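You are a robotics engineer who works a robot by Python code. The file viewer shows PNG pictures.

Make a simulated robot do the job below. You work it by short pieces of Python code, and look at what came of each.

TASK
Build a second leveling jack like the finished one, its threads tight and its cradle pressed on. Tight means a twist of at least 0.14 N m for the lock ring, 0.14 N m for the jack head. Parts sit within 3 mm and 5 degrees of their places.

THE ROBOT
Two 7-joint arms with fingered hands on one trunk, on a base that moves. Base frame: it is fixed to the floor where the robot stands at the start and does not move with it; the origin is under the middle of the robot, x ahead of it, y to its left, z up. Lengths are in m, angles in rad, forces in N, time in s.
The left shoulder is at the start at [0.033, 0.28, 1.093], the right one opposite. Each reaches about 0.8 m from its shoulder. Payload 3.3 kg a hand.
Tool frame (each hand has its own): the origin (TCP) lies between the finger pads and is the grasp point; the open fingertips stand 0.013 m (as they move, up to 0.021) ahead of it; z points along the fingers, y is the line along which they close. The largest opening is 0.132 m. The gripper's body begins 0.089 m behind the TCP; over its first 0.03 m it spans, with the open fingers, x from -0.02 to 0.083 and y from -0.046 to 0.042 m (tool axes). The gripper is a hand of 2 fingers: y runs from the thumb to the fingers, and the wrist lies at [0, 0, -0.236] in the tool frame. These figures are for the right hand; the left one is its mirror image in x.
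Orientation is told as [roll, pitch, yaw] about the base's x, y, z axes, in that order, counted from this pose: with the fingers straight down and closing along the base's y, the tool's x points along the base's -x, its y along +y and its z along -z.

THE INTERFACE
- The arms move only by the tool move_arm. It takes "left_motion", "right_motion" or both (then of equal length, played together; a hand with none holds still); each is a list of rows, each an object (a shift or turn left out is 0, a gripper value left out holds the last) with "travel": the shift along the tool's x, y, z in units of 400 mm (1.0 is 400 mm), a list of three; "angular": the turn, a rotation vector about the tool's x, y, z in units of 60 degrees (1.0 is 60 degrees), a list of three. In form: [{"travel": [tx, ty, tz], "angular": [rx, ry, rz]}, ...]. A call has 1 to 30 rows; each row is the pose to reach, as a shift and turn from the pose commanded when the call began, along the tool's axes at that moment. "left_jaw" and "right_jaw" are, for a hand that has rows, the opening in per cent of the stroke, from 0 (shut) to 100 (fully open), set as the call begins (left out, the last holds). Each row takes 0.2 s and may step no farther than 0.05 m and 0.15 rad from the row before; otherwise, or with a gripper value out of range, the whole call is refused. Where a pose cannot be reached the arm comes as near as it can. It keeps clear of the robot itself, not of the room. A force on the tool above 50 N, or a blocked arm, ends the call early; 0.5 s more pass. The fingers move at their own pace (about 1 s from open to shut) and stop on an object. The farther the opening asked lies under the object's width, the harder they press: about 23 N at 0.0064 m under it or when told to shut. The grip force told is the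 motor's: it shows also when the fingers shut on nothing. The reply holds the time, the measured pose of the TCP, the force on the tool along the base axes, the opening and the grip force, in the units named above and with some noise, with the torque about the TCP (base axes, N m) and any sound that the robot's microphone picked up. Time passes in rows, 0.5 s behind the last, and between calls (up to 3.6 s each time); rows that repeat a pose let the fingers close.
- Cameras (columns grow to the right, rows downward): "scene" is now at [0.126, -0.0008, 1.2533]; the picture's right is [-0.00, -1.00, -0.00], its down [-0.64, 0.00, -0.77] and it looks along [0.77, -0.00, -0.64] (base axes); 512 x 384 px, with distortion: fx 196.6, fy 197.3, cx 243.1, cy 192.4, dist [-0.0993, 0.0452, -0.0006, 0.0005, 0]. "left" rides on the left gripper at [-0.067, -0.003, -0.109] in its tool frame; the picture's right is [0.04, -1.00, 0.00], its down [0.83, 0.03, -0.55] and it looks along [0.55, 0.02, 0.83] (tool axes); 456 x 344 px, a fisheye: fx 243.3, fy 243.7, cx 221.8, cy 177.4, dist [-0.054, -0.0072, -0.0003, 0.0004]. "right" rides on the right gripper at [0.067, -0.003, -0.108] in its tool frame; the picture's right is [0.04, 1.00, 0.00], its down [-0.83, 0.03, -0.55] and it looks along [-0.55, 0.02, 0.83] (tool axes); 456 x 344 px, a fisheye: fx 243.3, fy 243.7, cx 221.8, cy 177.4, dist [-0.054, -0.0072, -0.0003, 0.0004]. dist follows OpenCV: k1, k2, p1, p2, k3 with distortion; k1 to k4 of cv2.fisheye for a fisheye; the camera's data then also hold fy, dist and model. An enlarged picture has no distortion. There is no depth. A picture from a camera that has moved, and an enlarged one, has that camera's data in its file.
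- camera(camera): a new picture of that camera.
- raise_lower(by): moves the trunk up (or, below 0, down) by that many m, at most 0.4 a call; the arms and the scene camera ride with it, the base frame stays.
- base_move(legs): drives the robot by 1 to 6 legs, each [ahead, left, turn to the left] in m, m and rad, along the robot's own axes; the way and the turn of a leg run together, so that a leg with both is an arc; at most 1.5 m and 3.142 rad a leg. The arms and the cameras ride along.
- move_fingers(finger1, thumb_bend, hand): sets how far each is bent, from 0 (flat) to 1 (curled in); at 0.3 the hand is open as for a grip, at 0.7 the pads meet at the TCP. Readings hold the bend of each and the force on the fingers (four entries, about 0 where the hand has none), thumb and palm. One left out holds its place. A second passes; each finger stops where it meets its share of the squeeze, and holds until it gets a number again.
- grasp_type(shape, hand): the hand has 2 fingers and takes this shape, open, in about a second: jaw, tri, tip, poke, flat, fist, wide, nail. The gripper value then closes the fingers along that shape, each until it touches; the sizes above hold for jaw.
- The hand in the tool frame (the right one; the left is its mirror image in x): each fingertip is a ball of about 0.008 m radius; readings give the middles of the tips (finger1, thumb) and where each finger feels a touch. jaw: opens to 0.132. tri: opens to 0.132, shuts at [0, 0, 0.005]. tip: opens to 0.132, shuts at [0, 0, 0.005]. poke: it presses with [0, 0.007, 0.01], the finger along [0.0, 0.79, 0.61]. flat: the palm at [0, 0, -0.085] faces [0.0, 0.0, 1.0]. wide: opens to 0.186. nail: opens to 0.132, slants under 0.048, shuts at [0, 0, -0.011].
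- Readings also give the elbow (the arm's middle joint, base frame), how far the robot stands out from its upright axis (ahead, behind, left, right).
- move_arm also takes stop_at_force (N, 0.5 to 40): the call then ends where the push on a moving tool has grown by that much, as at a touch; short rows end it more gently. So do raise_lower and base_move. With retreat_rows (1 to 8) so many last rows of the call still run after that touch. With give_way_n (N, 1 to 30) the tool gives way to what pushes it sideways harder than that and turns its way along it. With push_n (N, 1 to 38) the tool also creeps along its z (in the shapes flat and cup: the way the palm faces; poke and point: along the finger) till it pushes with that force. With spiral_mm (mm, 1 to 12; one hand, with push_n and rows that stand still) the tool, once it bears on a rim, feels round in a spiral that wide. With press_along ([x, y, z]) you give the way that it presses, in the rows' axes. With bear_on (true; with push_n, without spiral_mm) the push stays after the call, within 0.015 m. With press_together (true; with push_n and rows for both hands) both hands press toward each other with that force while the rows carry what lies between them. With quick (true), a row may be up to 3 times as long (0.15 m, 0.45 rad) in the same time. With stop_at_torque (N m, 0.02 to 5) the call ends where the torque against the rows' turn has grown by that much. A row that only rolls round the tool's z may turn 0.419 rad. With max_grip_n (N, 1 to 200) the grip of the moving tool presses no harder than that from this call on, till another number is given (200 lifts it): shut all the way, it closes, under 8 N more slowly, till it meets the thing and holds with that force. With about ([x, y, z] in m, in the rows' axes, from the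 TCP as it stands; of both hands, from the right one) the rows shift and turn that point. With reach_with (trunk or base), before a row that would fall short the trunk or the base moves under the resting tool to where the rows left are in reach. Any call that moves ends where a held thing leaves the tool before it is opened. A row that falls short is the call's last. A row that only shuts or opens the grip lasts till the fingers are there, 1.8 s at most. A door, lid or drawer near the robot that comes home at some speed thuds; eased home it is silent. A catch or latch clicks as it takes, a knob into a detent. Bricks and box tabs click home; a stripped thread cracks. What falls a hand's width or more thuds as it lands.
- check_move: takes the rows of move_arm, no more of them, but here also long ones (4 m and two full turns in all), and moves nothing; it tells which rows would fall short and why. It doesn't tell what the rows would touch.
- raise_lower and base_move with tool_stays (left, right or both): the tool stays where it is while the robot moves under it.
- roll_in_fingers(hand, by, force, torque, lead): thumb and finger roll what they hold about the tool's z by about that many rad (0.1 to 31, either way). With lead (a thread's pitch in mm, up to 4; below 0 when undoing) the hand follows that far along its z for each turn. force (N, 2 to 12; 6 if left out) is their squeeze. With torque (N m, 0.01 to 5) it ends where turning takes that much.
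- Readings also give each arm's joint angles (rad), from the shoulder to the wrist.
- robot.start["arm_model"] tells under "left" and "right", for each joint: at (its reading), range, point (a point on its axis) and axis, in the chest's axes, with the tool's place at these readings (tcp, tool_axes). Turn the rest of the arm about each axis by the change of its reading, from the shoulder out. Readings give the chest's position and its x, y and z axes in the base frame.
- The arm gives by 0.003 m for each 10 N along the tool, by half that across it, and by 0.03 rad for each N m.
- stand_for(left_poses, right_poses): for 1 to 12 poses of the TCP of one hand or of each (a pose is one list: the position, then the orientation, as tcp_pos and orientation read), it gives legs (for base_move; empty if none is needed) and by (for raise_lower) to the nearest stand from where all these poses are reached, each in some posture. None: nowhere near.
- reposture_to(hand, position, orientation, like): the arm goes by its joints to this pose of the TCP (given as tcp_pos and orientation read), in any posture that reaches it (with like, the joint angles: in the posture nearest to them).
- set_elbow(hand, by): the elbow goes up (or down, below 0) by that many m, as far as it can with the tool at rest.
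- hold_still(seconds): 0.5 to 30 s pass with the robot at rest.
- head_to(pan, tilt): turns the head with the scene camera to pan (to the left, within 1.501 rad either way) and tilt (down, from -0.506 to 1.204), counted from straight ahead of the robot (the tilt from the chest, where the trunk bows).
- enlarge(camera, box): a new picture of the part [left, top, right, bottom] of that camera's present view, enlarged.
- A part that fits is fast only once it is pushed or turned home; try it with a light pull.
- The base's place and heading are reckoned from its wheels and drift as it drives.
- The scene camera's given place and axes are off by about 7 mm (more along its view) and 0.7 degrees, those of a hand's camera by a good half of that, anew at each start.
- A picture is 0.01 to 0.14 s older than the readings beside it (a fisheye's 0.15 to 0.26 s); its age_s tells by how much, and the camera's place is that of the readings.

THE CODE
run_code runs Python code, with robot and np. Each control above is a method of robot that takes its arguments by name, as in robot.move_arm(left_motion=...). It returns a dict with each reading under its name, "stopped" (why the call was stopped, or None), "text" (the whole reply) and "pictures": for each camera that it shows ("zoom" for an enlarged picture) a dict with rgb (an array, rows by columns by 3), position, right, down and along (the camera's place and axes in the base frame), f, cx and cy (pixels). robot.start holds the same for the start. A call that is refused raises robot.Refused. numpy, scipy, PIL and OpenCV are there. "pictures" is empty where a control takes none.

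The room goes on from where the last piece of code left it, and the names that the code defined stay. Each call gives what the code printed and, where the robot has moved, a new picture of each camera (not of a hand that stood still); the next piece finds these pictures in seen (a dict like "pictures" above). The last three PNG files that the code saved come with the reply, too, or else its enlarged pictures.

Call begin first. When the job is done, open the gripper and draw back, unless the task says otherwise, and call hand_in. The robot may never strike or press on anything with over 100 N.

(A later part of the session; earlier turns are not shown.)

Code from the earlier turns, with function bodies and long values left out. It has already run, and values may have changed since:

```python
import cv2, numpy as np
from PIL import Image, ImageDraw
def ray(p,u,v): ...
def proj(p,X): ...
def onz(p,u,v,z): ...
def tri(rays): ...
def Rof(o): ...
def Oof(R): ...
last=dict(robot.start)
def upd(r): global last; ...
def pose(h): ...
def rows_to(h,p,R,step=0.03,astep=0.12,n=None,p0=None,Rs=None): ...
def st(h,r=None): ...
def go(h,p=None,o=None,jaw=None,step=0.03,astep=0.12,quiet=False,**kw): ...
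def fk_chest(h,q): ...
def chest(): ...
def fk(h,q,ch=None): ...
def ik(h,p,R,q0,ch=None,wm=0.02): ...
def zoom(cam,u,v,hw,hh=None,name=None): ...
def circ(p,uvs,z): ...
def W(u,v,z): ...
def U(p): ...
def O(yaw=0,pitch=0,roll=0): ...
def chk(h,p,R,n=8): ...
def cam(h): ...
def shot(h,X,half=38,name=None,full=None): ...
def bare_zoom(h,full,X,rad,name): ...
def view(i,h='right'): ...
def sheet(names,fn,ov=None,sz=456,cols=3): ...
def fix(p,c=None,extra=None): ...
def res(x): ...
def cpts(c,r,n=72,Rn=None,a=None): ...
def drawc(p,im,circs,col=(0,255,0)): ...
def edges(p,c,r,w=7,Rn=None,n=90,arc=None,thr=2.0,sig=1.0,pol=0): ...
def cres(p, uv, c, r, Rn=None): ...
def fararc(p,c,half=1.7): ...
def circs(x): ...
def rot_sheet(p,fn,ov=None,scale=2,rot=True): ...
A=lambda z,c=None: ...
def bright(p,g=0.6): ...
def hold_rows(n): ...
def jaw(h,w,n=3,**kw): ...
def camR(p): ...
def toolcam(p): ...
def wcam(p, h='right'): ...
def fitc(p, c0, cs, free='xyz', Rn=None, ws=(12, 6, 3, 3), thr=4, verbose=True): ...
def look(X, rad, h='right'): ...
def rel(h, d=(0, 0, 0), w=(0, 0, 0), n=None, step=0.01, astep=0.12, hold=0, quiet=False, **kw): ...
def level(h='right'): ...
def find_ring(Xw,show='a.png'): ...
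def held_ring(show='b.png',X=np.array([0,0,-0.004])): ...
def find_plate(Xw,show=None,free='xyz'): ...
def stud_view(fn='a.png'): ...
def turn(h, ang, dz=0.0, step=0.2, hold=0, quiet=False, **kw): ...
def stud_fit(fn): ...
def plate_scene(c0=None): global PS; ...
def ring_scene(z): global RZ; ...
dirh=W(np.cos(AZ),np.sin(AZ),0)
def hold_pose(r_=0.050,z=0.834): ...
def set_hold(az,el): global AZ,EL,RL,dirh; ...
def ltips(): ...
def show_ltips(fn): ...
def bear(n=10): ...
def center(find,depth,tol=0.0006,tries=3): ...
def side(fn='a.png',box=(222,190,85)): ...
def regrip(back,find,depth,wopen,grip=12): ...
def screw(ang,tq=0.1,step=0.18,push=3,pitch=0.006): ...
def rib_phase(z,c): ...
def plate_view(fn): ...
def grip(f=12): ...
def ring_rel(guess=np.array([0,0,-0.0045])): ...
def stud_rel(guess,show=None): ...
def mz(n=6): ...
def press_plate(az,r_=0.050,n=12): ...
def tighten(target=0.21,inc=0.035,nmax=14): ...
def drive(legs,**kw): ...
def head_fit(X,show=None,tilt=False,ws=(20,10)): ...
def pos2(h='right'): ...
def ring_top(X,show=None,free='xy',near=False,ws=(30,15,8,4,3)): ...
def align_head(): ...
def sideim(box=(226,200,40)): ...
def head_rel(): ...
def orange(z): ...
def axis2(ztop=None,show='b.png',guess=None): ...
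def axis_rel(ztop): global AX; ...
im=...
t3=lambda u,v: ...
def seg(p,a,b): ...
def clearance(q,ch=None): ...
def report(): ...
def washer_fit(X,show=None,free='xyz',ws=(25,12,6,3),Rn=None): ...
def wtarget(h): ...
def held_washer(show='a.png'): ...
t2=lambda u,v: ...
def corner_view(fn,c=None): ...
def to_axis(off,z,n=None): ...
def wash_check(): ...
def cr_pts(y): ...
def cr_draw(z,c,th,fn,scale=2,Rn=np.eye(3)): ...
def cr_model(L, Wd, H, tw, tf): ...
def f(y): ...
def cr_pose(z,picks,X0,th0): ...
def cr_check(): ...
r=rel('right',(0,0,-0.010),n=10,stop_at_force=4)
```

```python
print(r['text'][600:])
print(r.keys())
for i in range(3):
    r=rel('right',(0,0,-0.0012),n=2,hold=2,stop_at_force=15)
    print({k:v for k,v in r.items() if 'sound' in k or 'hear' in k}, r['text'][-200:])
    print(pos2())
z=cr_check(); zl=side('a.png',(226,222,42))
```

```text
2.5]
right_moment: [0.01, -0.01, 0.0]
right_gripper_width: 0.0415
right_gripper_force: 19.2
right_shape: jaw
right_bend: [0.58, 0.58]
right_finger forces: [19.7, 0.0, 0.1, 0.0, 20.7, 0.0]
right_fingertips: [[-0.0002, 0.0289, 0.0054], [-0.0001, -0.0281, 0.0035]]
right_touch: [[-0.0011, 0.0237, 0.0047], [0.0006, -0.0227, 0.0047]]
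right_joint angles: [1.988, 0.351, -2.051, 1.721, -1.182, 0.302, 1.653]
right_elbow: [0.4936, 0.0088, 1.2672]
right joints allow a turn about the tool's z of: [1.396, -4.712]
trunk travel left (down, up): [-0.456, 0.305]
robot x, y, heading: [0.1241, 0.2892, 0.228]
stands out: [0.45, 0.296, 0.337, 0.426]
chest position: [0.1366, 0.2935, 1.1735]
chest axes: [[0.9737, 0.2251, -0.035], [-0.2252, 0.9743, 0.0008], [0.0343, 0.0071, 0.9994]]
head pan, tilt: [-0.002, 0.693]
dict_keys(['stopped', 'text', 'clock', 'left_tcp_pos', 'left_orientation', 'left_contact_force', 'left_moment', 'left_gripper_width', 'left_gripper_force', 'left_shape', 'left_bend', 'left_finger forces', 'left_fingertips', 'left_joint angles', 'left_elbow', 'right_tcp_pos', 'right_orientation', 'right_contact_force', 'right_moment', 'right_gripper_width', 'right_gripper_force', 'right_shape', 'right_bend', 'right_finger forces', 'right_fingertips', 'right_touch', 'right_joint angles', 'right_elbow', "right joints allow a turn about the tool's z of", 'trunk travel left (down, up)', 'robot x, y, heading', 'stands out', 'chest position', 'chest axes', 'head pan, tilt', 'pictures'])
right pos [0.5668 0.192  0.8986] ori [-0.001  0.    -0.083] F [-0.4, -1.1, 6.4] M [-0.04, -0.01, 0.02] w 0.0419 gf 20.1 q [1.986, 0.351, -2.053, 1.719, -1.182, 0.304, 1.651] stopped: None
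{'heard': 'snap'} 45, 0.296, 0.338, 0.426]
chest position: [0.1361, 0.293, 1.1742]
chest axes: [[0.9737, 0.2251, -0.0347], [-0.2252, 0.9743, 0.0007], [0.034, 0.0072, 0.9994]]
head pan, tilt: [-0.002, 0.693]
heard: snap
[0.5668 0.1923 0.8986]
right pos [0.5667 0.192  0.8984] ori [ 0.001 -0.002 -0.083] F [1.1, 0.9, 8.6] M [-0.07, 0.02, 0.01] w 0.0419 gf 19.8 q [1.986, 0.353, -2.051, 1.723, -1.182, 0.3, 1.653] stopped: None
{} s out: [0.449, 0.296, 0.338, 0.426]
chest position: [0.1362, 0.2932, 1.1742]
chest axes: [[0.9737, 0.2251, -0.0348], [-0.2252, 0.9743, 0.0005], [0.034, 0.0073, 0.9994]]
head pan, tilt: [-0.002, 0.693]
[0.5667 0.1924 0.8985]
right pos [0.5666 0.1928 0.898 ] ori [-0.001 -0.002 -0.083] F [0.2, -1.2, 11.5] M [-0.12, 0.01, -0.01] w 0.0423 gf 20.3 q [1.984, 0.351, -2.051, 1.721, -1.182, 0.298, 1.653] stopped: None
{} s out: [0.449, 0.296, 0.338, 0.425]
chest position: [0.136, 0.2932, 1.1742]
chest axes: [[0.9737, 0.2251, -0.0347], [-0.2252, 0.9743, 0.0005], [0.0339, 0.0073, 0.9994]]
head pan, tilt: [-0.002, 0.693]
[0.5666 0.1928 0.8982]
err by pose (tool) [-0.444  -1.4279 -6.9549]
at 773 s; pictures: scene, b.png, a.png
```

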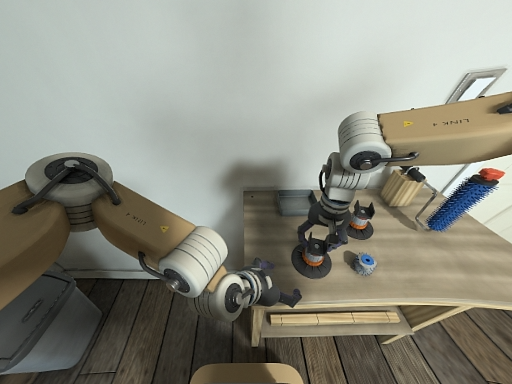

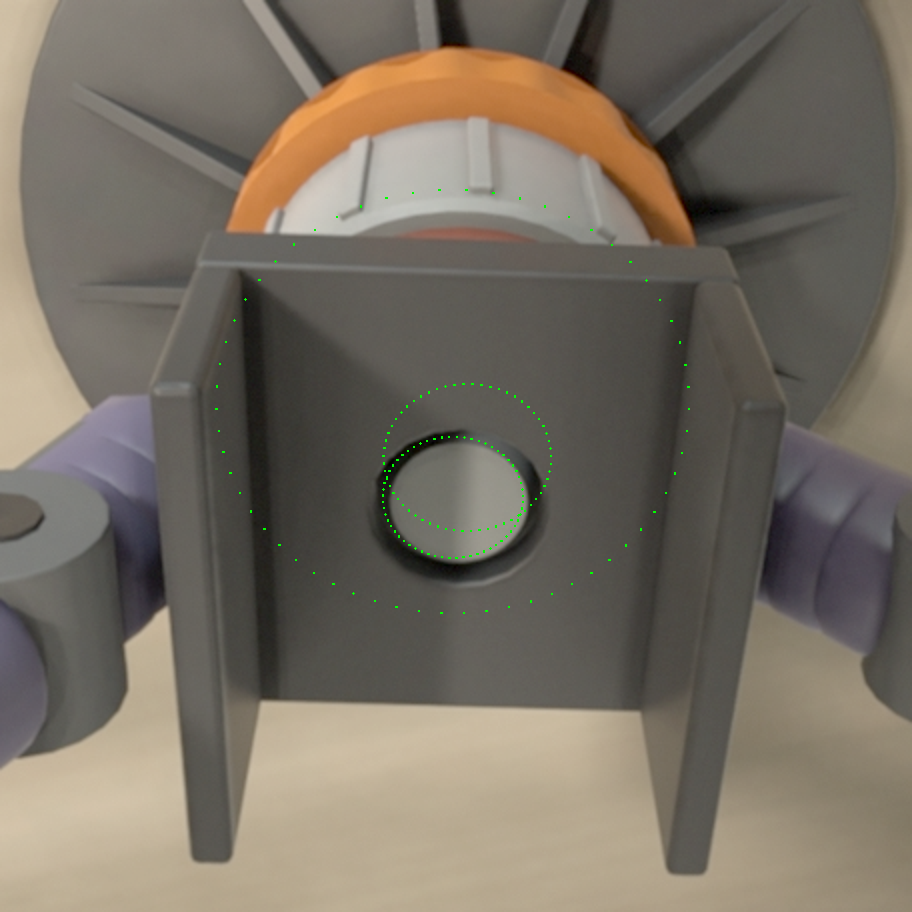

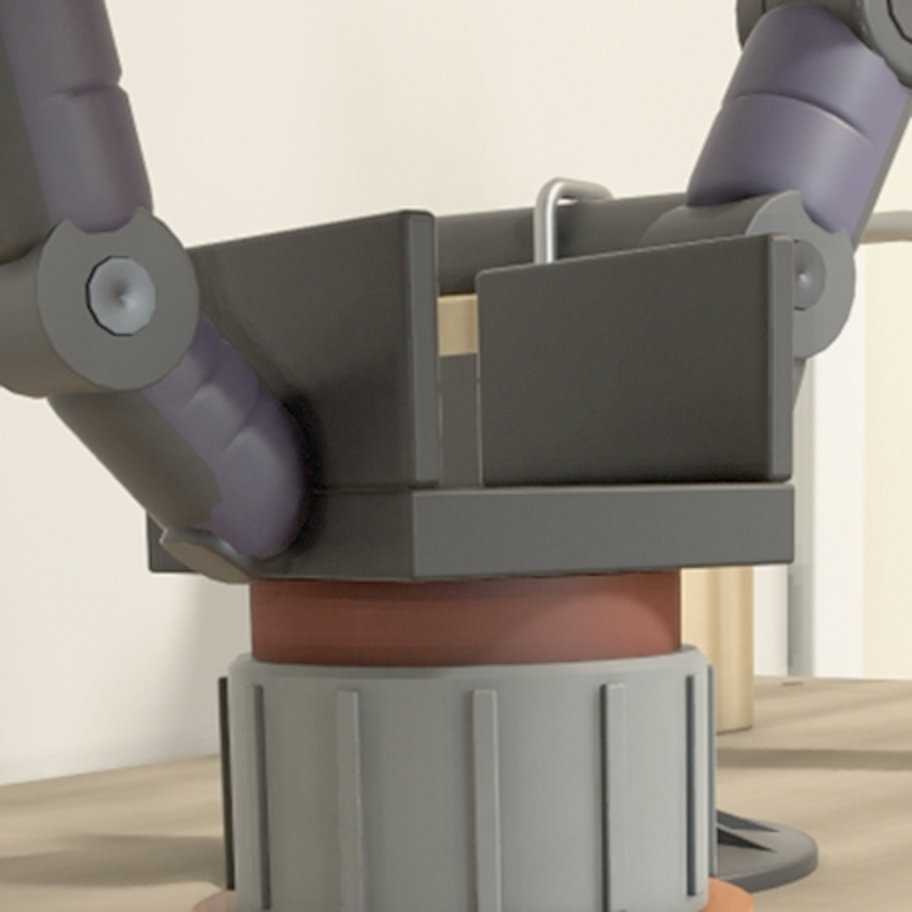

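```python
r=rel('right',(0,0,-0.002),n=3,hold=2,stop_at_force=10); print('heard',r.get('heard'))
print(pos2())
z0=side('a.png',(226,215,70))
# unload
for i in range(8):
    r=rel('right',(0,0,0.0012),n=1,hold=2,quiet=True); print(r['right_tcp_pos'],r['right_contact_force'],r.get('right_mean force'),r.get('heard'))
    if r['right_contact_force'][2]<1.5: break
z1=side('b.png',(226,215,70))
```

```text
right pos [0.567  0.1938 0.8975] ori [-0.005 -0.002 -0.083] F [-1.6, -1.8, 16.1] M [-0.1, 0.04, -0.03] w 0.0429 gf 20.1 q [1.983, 0.346, -2.053, 1.71, -1.183, 0.302, 1.649] stopped: None
heard None
[0.5666 0.1933 0.8974]
[0.5668, 0.1937, 0.8976] [-0.3, -1.3, 13.5] [-0.5, -0.86, 13.96] None
[0.567, 0.1937, 0.8978] [-2.0, -0.7, 10.6] [-1.69, -0.75, 11.2] None
[0.567, 0.1937, 0.898] [-1.3, -0.2, 9.3] [-1.94, -0.25, 9.12] None
[0.5674, 0.193, 0.8995] [-1.2, 0.3, 6.8] [-2.11, 0.15, 6.53] None
[0.5674, 0.193, 0.8997] [-2.1, 1.1, 3.5] [-1.63, 0.27, 4.44] None
[0.5665, 0.1905, 0.8986] [-0.3, -0.5, 0.2] [-0.36, 0.04, 1.37] None
at 779 s; pictures: scene, a.png, b.png
```

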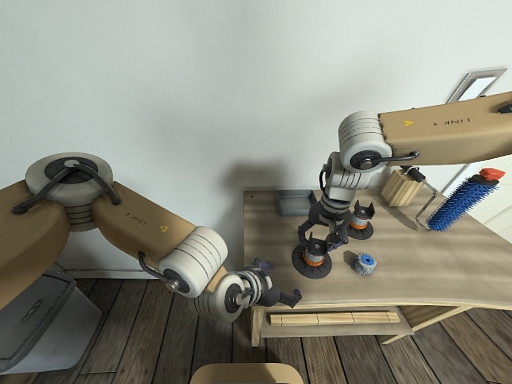

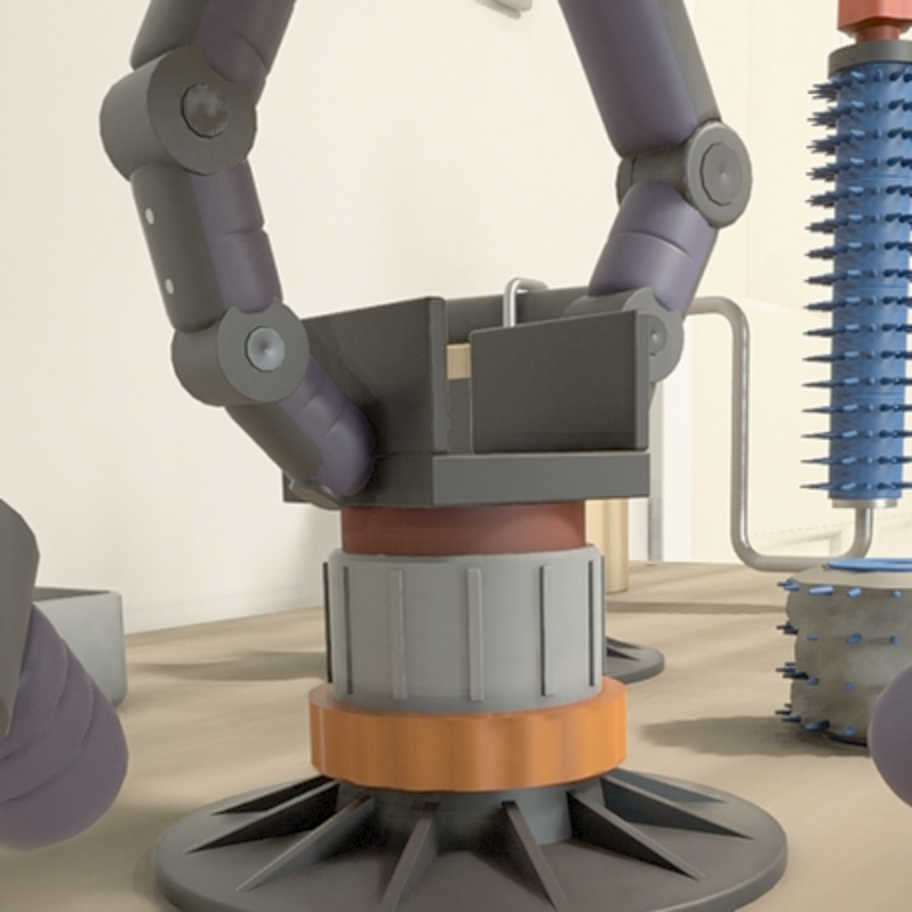

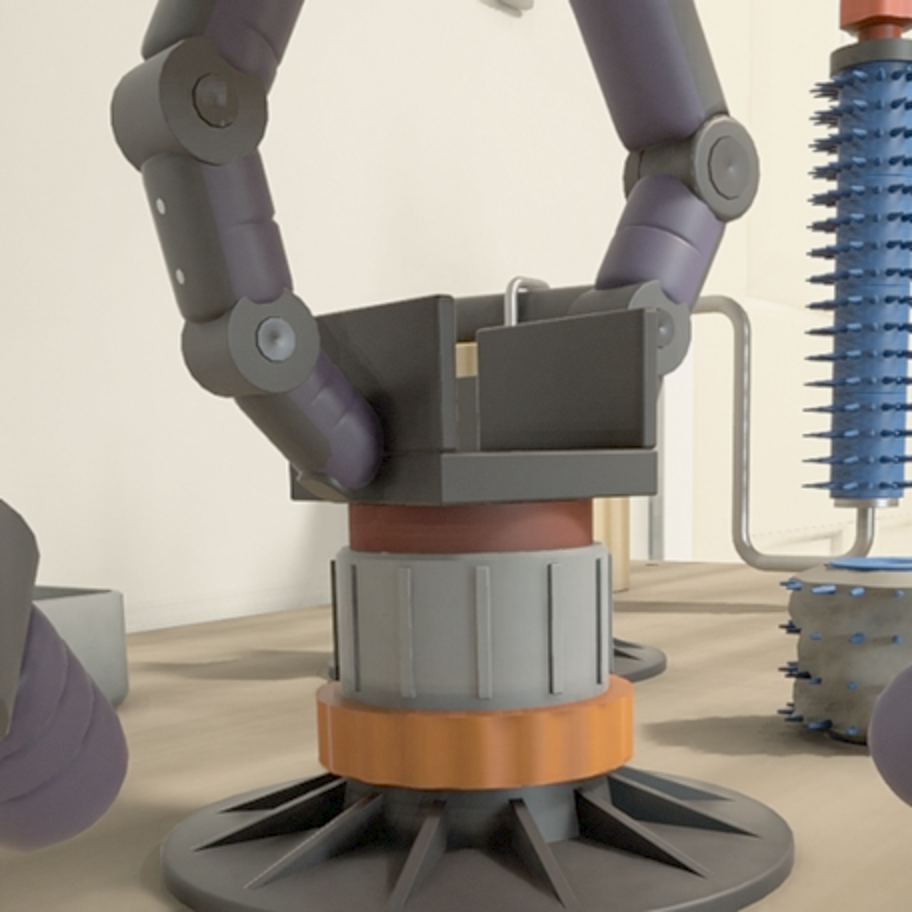

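```python
r=rel('right',(0,0,0.004),n=4,hold=3,stop_at_force=5); print('heard',r.get('heard'),r.get('right_mean force'))
print(pos2()); mz(3)
z2=side('a.png',(226,215,70))
```

```text
right pos [0.5675 0.1915 0.9027] ori [ 0.001 -0.001 -0.084] F [-0.4, -0.5, -2.1] M [0.01, 0.05, 0.02] w 0.0424 gf 19.8 q [1.993, 0.356, -2.044, 1.723, -1.19, 0.309, 1.651] stopped: None
heard None [-0.21, 0.02, -2.0]
[0.5673 0.1919 0.9028]
  Mz 0.013 (sd 0.012) Mxy [ 0.01 -0.  ] FR [-0.1 -0.1 -2.1] FL [-0.2 -0.1  0.2] yaw -0.084
at 782 s; pictures: scene, right, a.png
```

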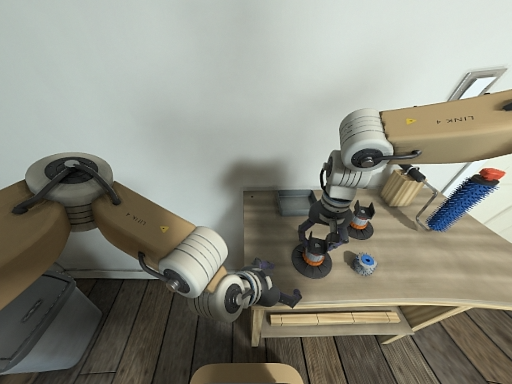

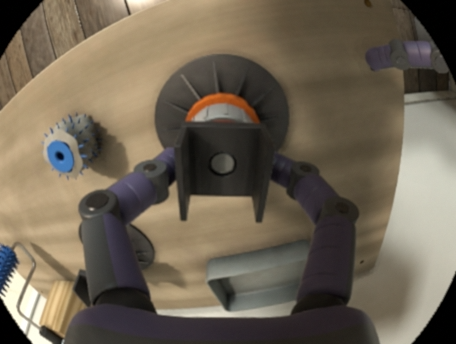

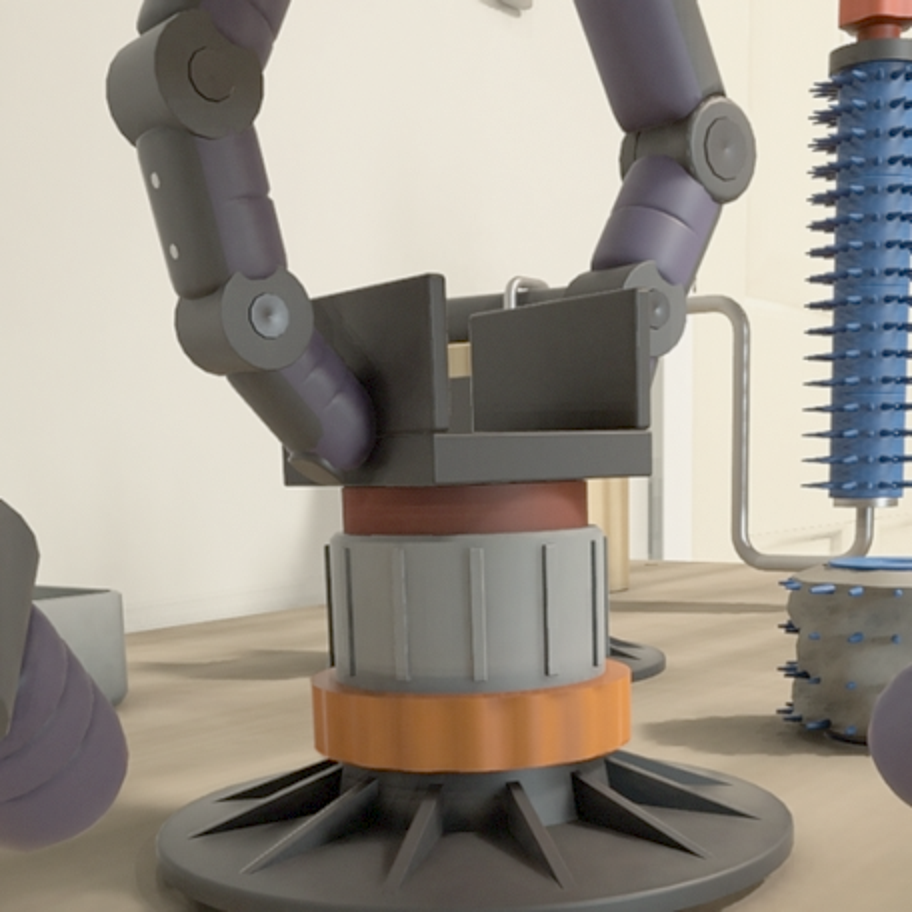

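```python
r=rel('right',(0,0,-0.0055),n=8,hold=2,stop_at_force=4); print('heard',r.get('heard'),r.get('right_mean force'))
mz(2)
if last['right_mean force'][2]>-0.5:
    jaw('right',0.05,3); jaw('right',0.075,4)
    z2=side('a.png',(226,215,70))
    r=rel('right',(0,0,0.07),step=0.012,stop_at_force=5); print('heard',r.get('heard'))
    z3=side('b.png',(226,215,70))
```

```text
right pos [0.5666 0.1921 0.899 ] ori [ 0.001 -0.001 -0.084] F [-0.5, 0.2, 1.7] M [-0.02, 0.01, 0.01] w 0.0417 gf 20.4 q [1.984, 0.354, -2.044, 1.721, -1.189, 0.3, 1.651] stopped: stopped in row 9 (right hand): the force on the tool changed by as much as was asked; the commanded pose now lies on the row's line, as far along as the tool got
heard None None
  Mz 0.025 (sd 0.005) Mxy [0.03 0.02] FR [-0.1 -1.5  1.9] FL [ 0.2  0.2 -0.1] yaw -0.084
right w 0.049 gf 0.2 tips [[-0.0003, 0.0313, 0.0055], [-0.0004, -0.0321, 0.0046]] ff [0.0, 0.0, 0.0, 0.0, 0.0, 0.1] F [0.1, -0.3, 1.1] None
right w 0.0738 gf 0.0 tips [[-0.0003, 0.0449, 0.0053], [-0.0005, -0.0457, 0.0052]] ff [0.1, 0.0, 0.0, 0.0, 0.0, 0.0] F [-0.1, -0.1, -1.1] None
right pos [0.5684 0.1909 0.9678] ori [ 0.001 -0.001 -0.084] F [-1.4, -0.6, -1.0] M [0.05, -0.01, -0.04] w 0.0738 gf 0.0 q [2.162, 0.347, -2.037, 1.709, -1.243, 0.478, 1.627] stopped: None
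heard None
at 791 s; pictures: scene, right, a.png, b.png
```

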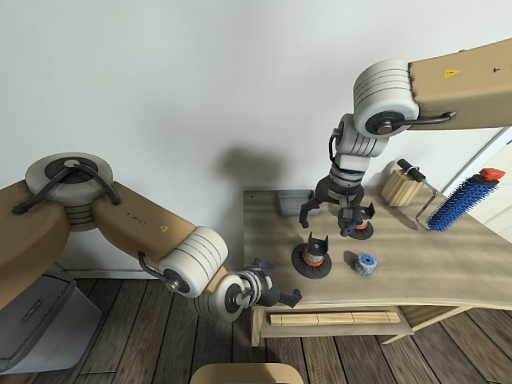

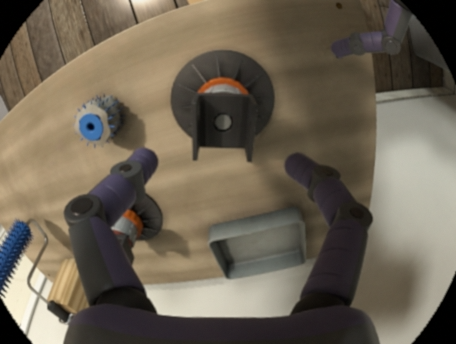

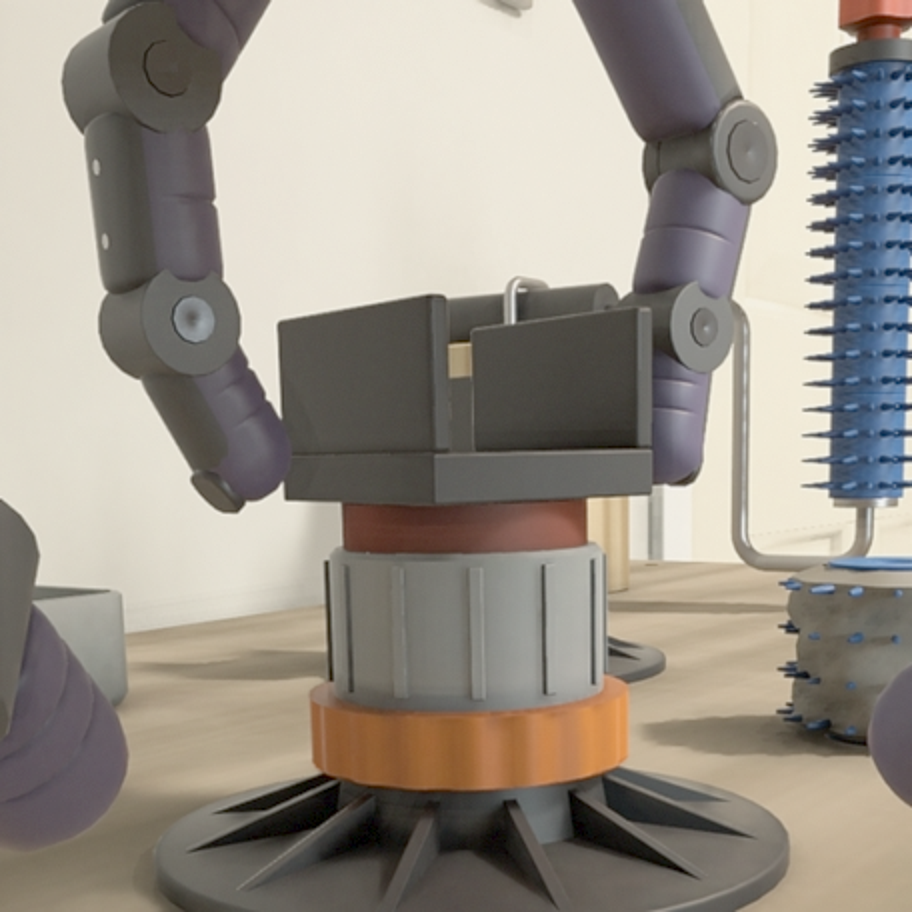

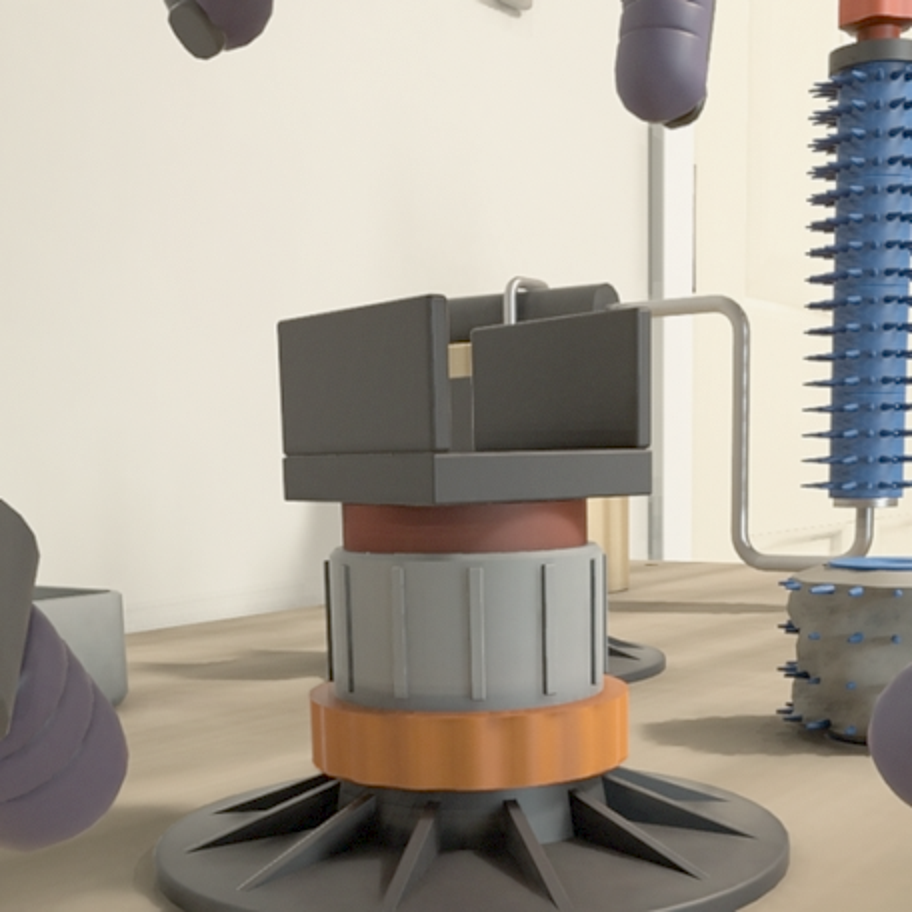

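```python
r=rel('right',(0,0,0.06),step=0.02,stop_at_force=8)
print(dirh)
side_dir=np.array([-dirh[1],dirh[0],0]); print(side_dir)
d=np.r_[-dirh[:2]/np.linalg.norm(dirh[:2])*0.01,0.012]+0.07*np.array([-0.643,-0.766,0])
rows=rows_to('left',pose('left')[0]+d,pose('left')[1],0.02,0.1)
print(robot.check_move(left_motion=rows)['text'])
print(pose('left')[0]+d, U(pose('left')[0]+d))
```

```text
right pos [0.569  0.1927 1.0293] ori [ 0.001 -0.001 -0.084] F [-0.7, 0.5, -0.2] M [0.03, -0.01, 0.0] w 0.0738 gf 0.0 q [2.334, 0.298, -2.094, 1.644, -1.246, 0.668, 1.581] stopped: None
[ 0.7658 -0.6431  0.    ]
[0.6431 0.7658 0.    ]
every row is in reach
left fingertips at the last pose, as now bent (base frame): [[0.393, 0.191, 0.877], [0.449, 0.258, 0.877]]
[0.4196 0.2266 0.8797] [0.4575 0.1346 0.8797]
at 794 s; pictures: scene, right
```

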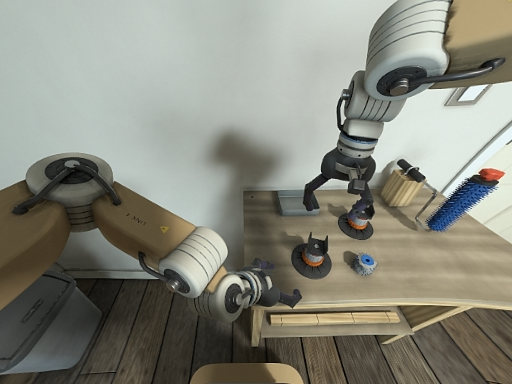

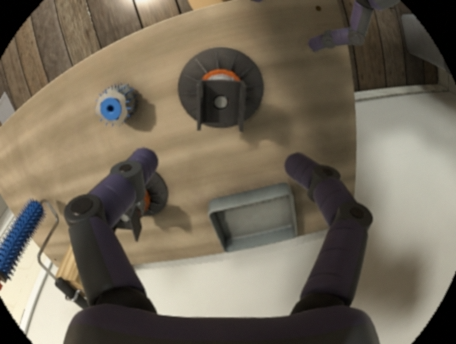

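```python
r=rel('left',d,step=0.012,stop_at_force=6)
pl=cam('left')
full=wcam(pl,'left')
Pl=pose('left')[0]
out=[]
for X in ([0.567,0.192,0.868],[0.73,0.01,0.868]):
    Xr=np.array(X)-Pl
    z=look(Xr,0.06,'left'); out.append(Image.fromarray(bright(z)['rgb']).rotate(180).resize((684,684),Image.BICUBIC))
im=Image.new('RGB',(1368,684)); im.paste(out[0],(0,0)); im.paste(out[1],(684,0)); im.save('a.png')
```

```text
left pos [0.4195 0.2263 0.8806] ori [-0.003  0.803  2.442] F [-0.3, 0.4, 0.4] M [0.0, -0.01, -0.01] w 0.0699 gf 0.2 q [1.581, -0.297, -1.841, 2.032, -1.127, -0.922, 1.271] stopped: None
Traceback (most recent call last):
  File "code112", line 8, in <module>
    z=look(Xr,0.06,'left'); out.append(Image.fromarray(bright(z)['rgb']).rotate(180).resize((684,684),Image.BICUBIC))
  File "code24", line 33, in look
    return wcam(zoom(h,u,v,half,half),h)
                ~~~~^^^^^^^^^^^^^^^^^
  File "code6", line 8, in zoom
    r=robot.enlarge(camera=cam,box=b); p=r['pictures']['zoom']
Refused: -14 is not a number from 0 to 344
at 797 s; pictures: scene, left, 1255_zoom.png
```

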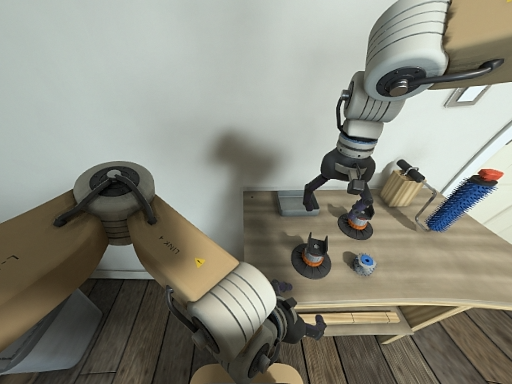

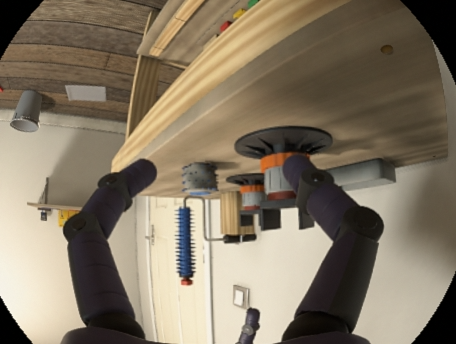

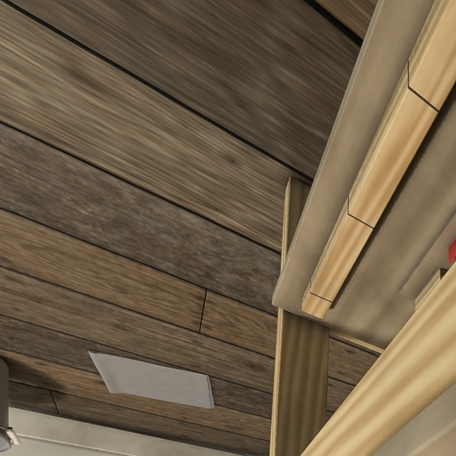

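```python
za=side('a.png',(252,200,32)); zb=side('b.png',(282,180,62))
```

```text
at 797 s; pictures: a.png, b.png
```

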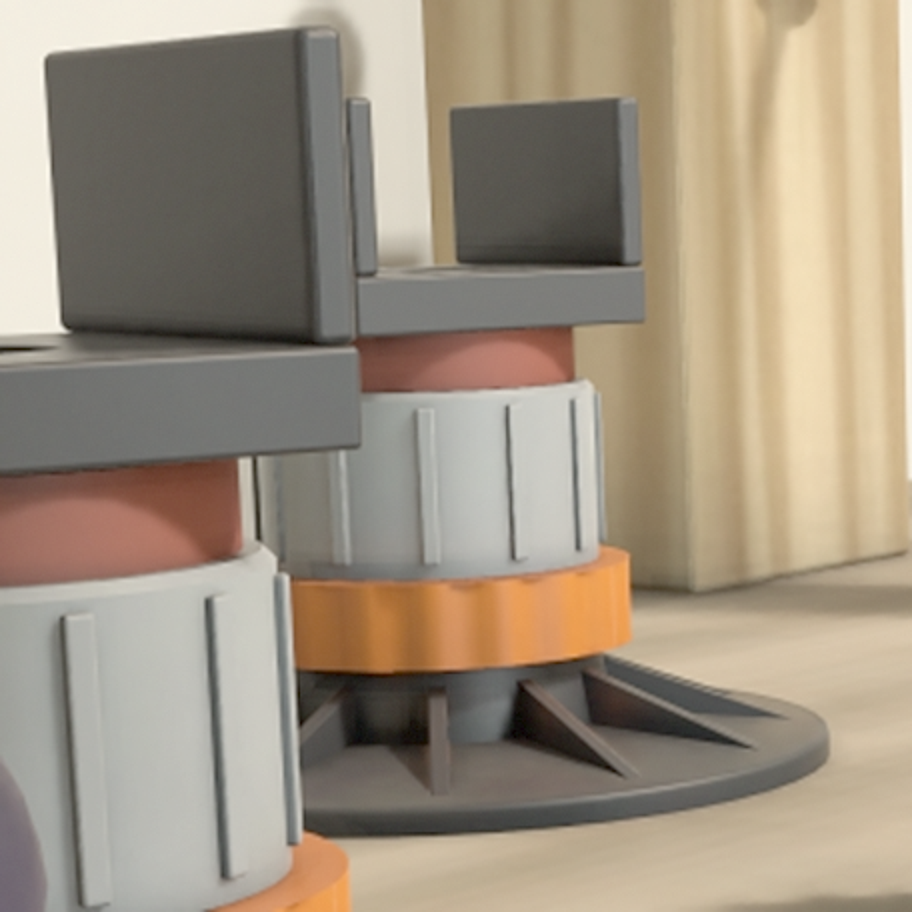

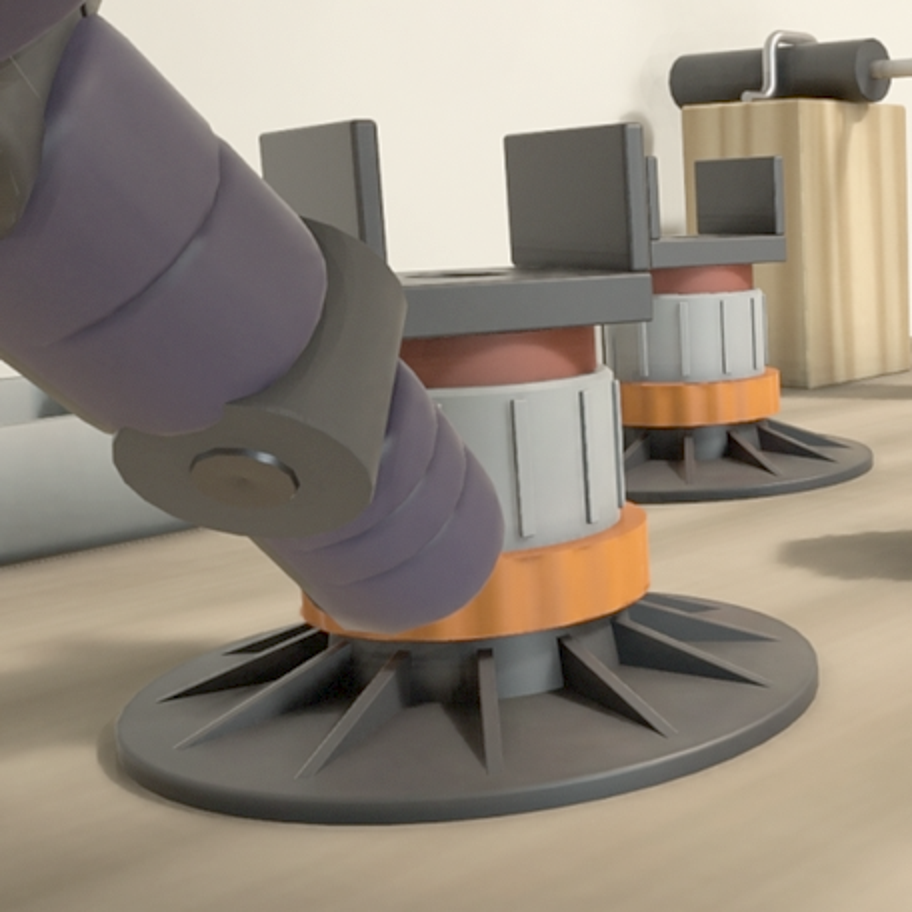

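```python
r=rel('left',np.r_[-dirh[:2]*0.01,0.08]+0.05*np.array([0.643,0.766,0]),step=0.02,stop_at_force=8)
r=go('left',W(0.44,0.45,1.03),O(1.9,0,0),jaw=100)
r=rel('right',(-0.03,-0.02,0.05),step=0.02,right_jaw=100)
print(r.get('heard'))
p=robot.enlarge(camera='scene',box=[235,150,505,352])['pictures']['zoom']; Image.fromarray(p['rgb']).resize((1024,768),Image.BICUBIC).save('a.png')
Image.fromarray(robot.start['pictures']['scene']['rgb']).resize((1024,768),Image.BICUBIC).save('b.png')
```

```text
left pos [0.4438 0.2701 0.9605] ori [-0.001  0.803  2.444] F [0.3, 0.0, -0.3] M [-0.01, 0.0, -0.03] w 0.0699 gf 0.1 q [1.777, -0.093, -1.627, 2.208, -1.229, -0.693, 1.318] stopped: None
left pos [0.3361 0.5349 1.0303] ori [0.002 0.001 2.108] F [-0.1, 0.1, -0.2] M [-0.02, 0.02, -0.02] w 0.1317 gf 0.1 q [2.381, 0.522, -1.714, 2.368, -1.23, 0.642, 0.648] stopped: None
right pos [0.5369 0.1707 1.0784] ori [-0.001 -0.001 -0.084] F [0.3, -0.4, 0.0] M [0.0, 0.03, 0.0] w 0.1315 gf 0.1 q [2.519, 0.358, -2.105, 1.763, -1.264, 0.794, 1.606] stopped: None
None
at 806 s; pictures: scene, right, left, a.png, b.png
```

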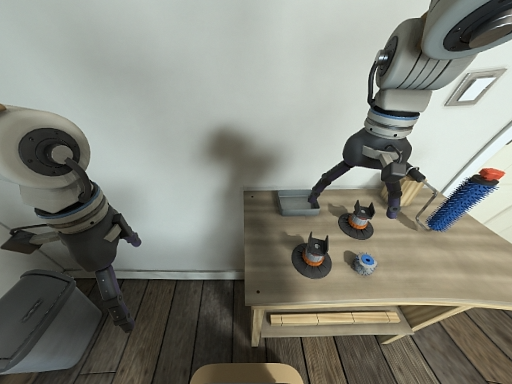

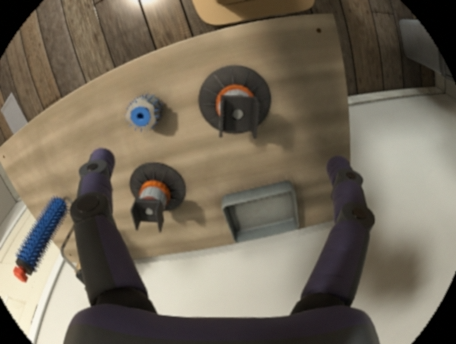

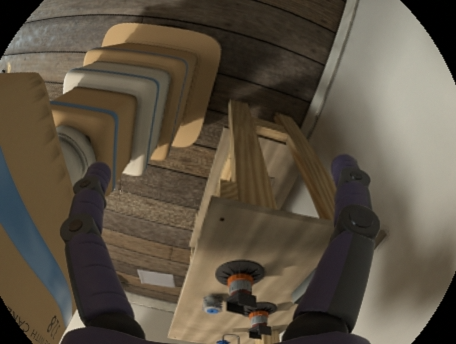

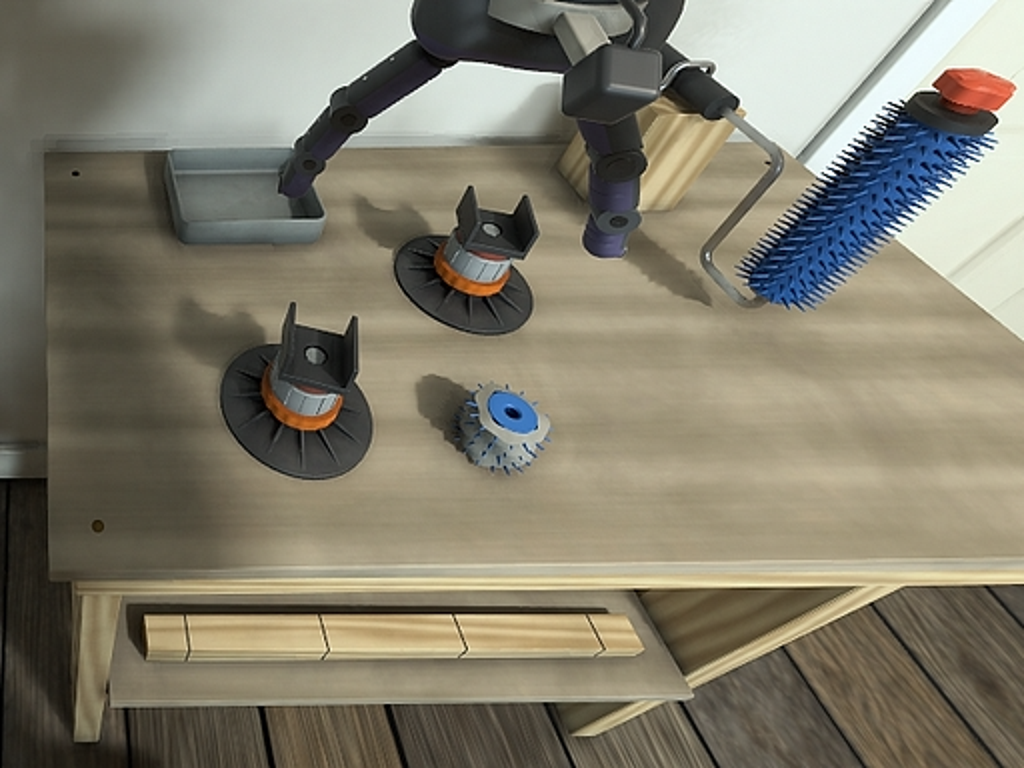

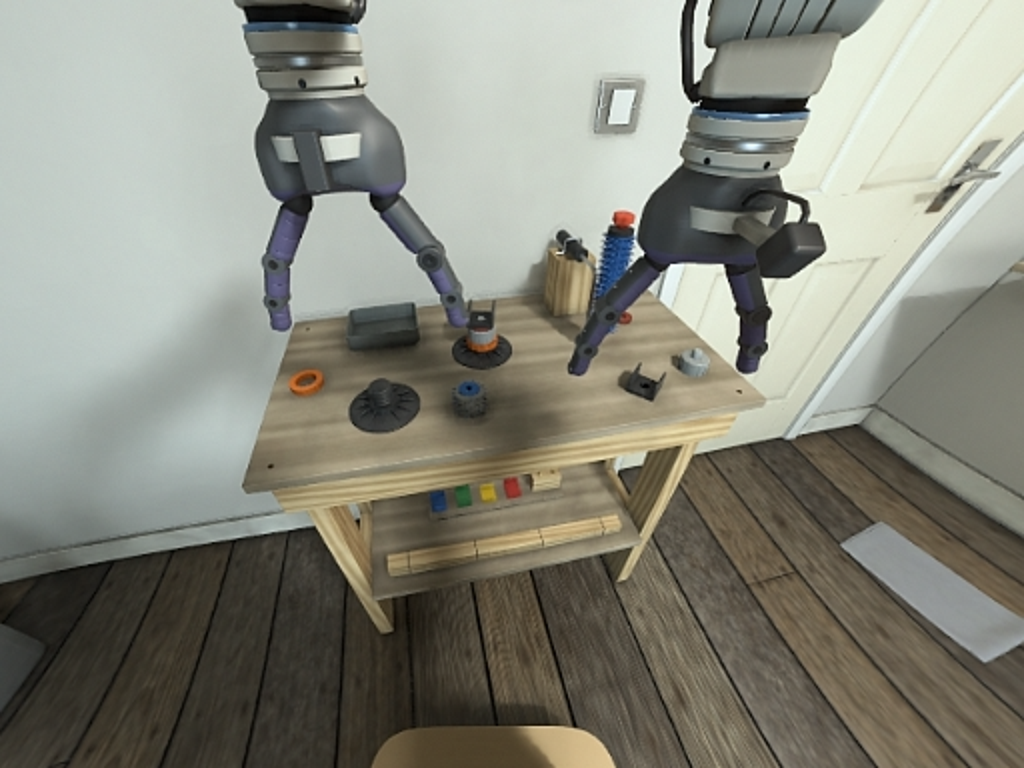

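Request:
hand_in()

```text
Handed in.
```

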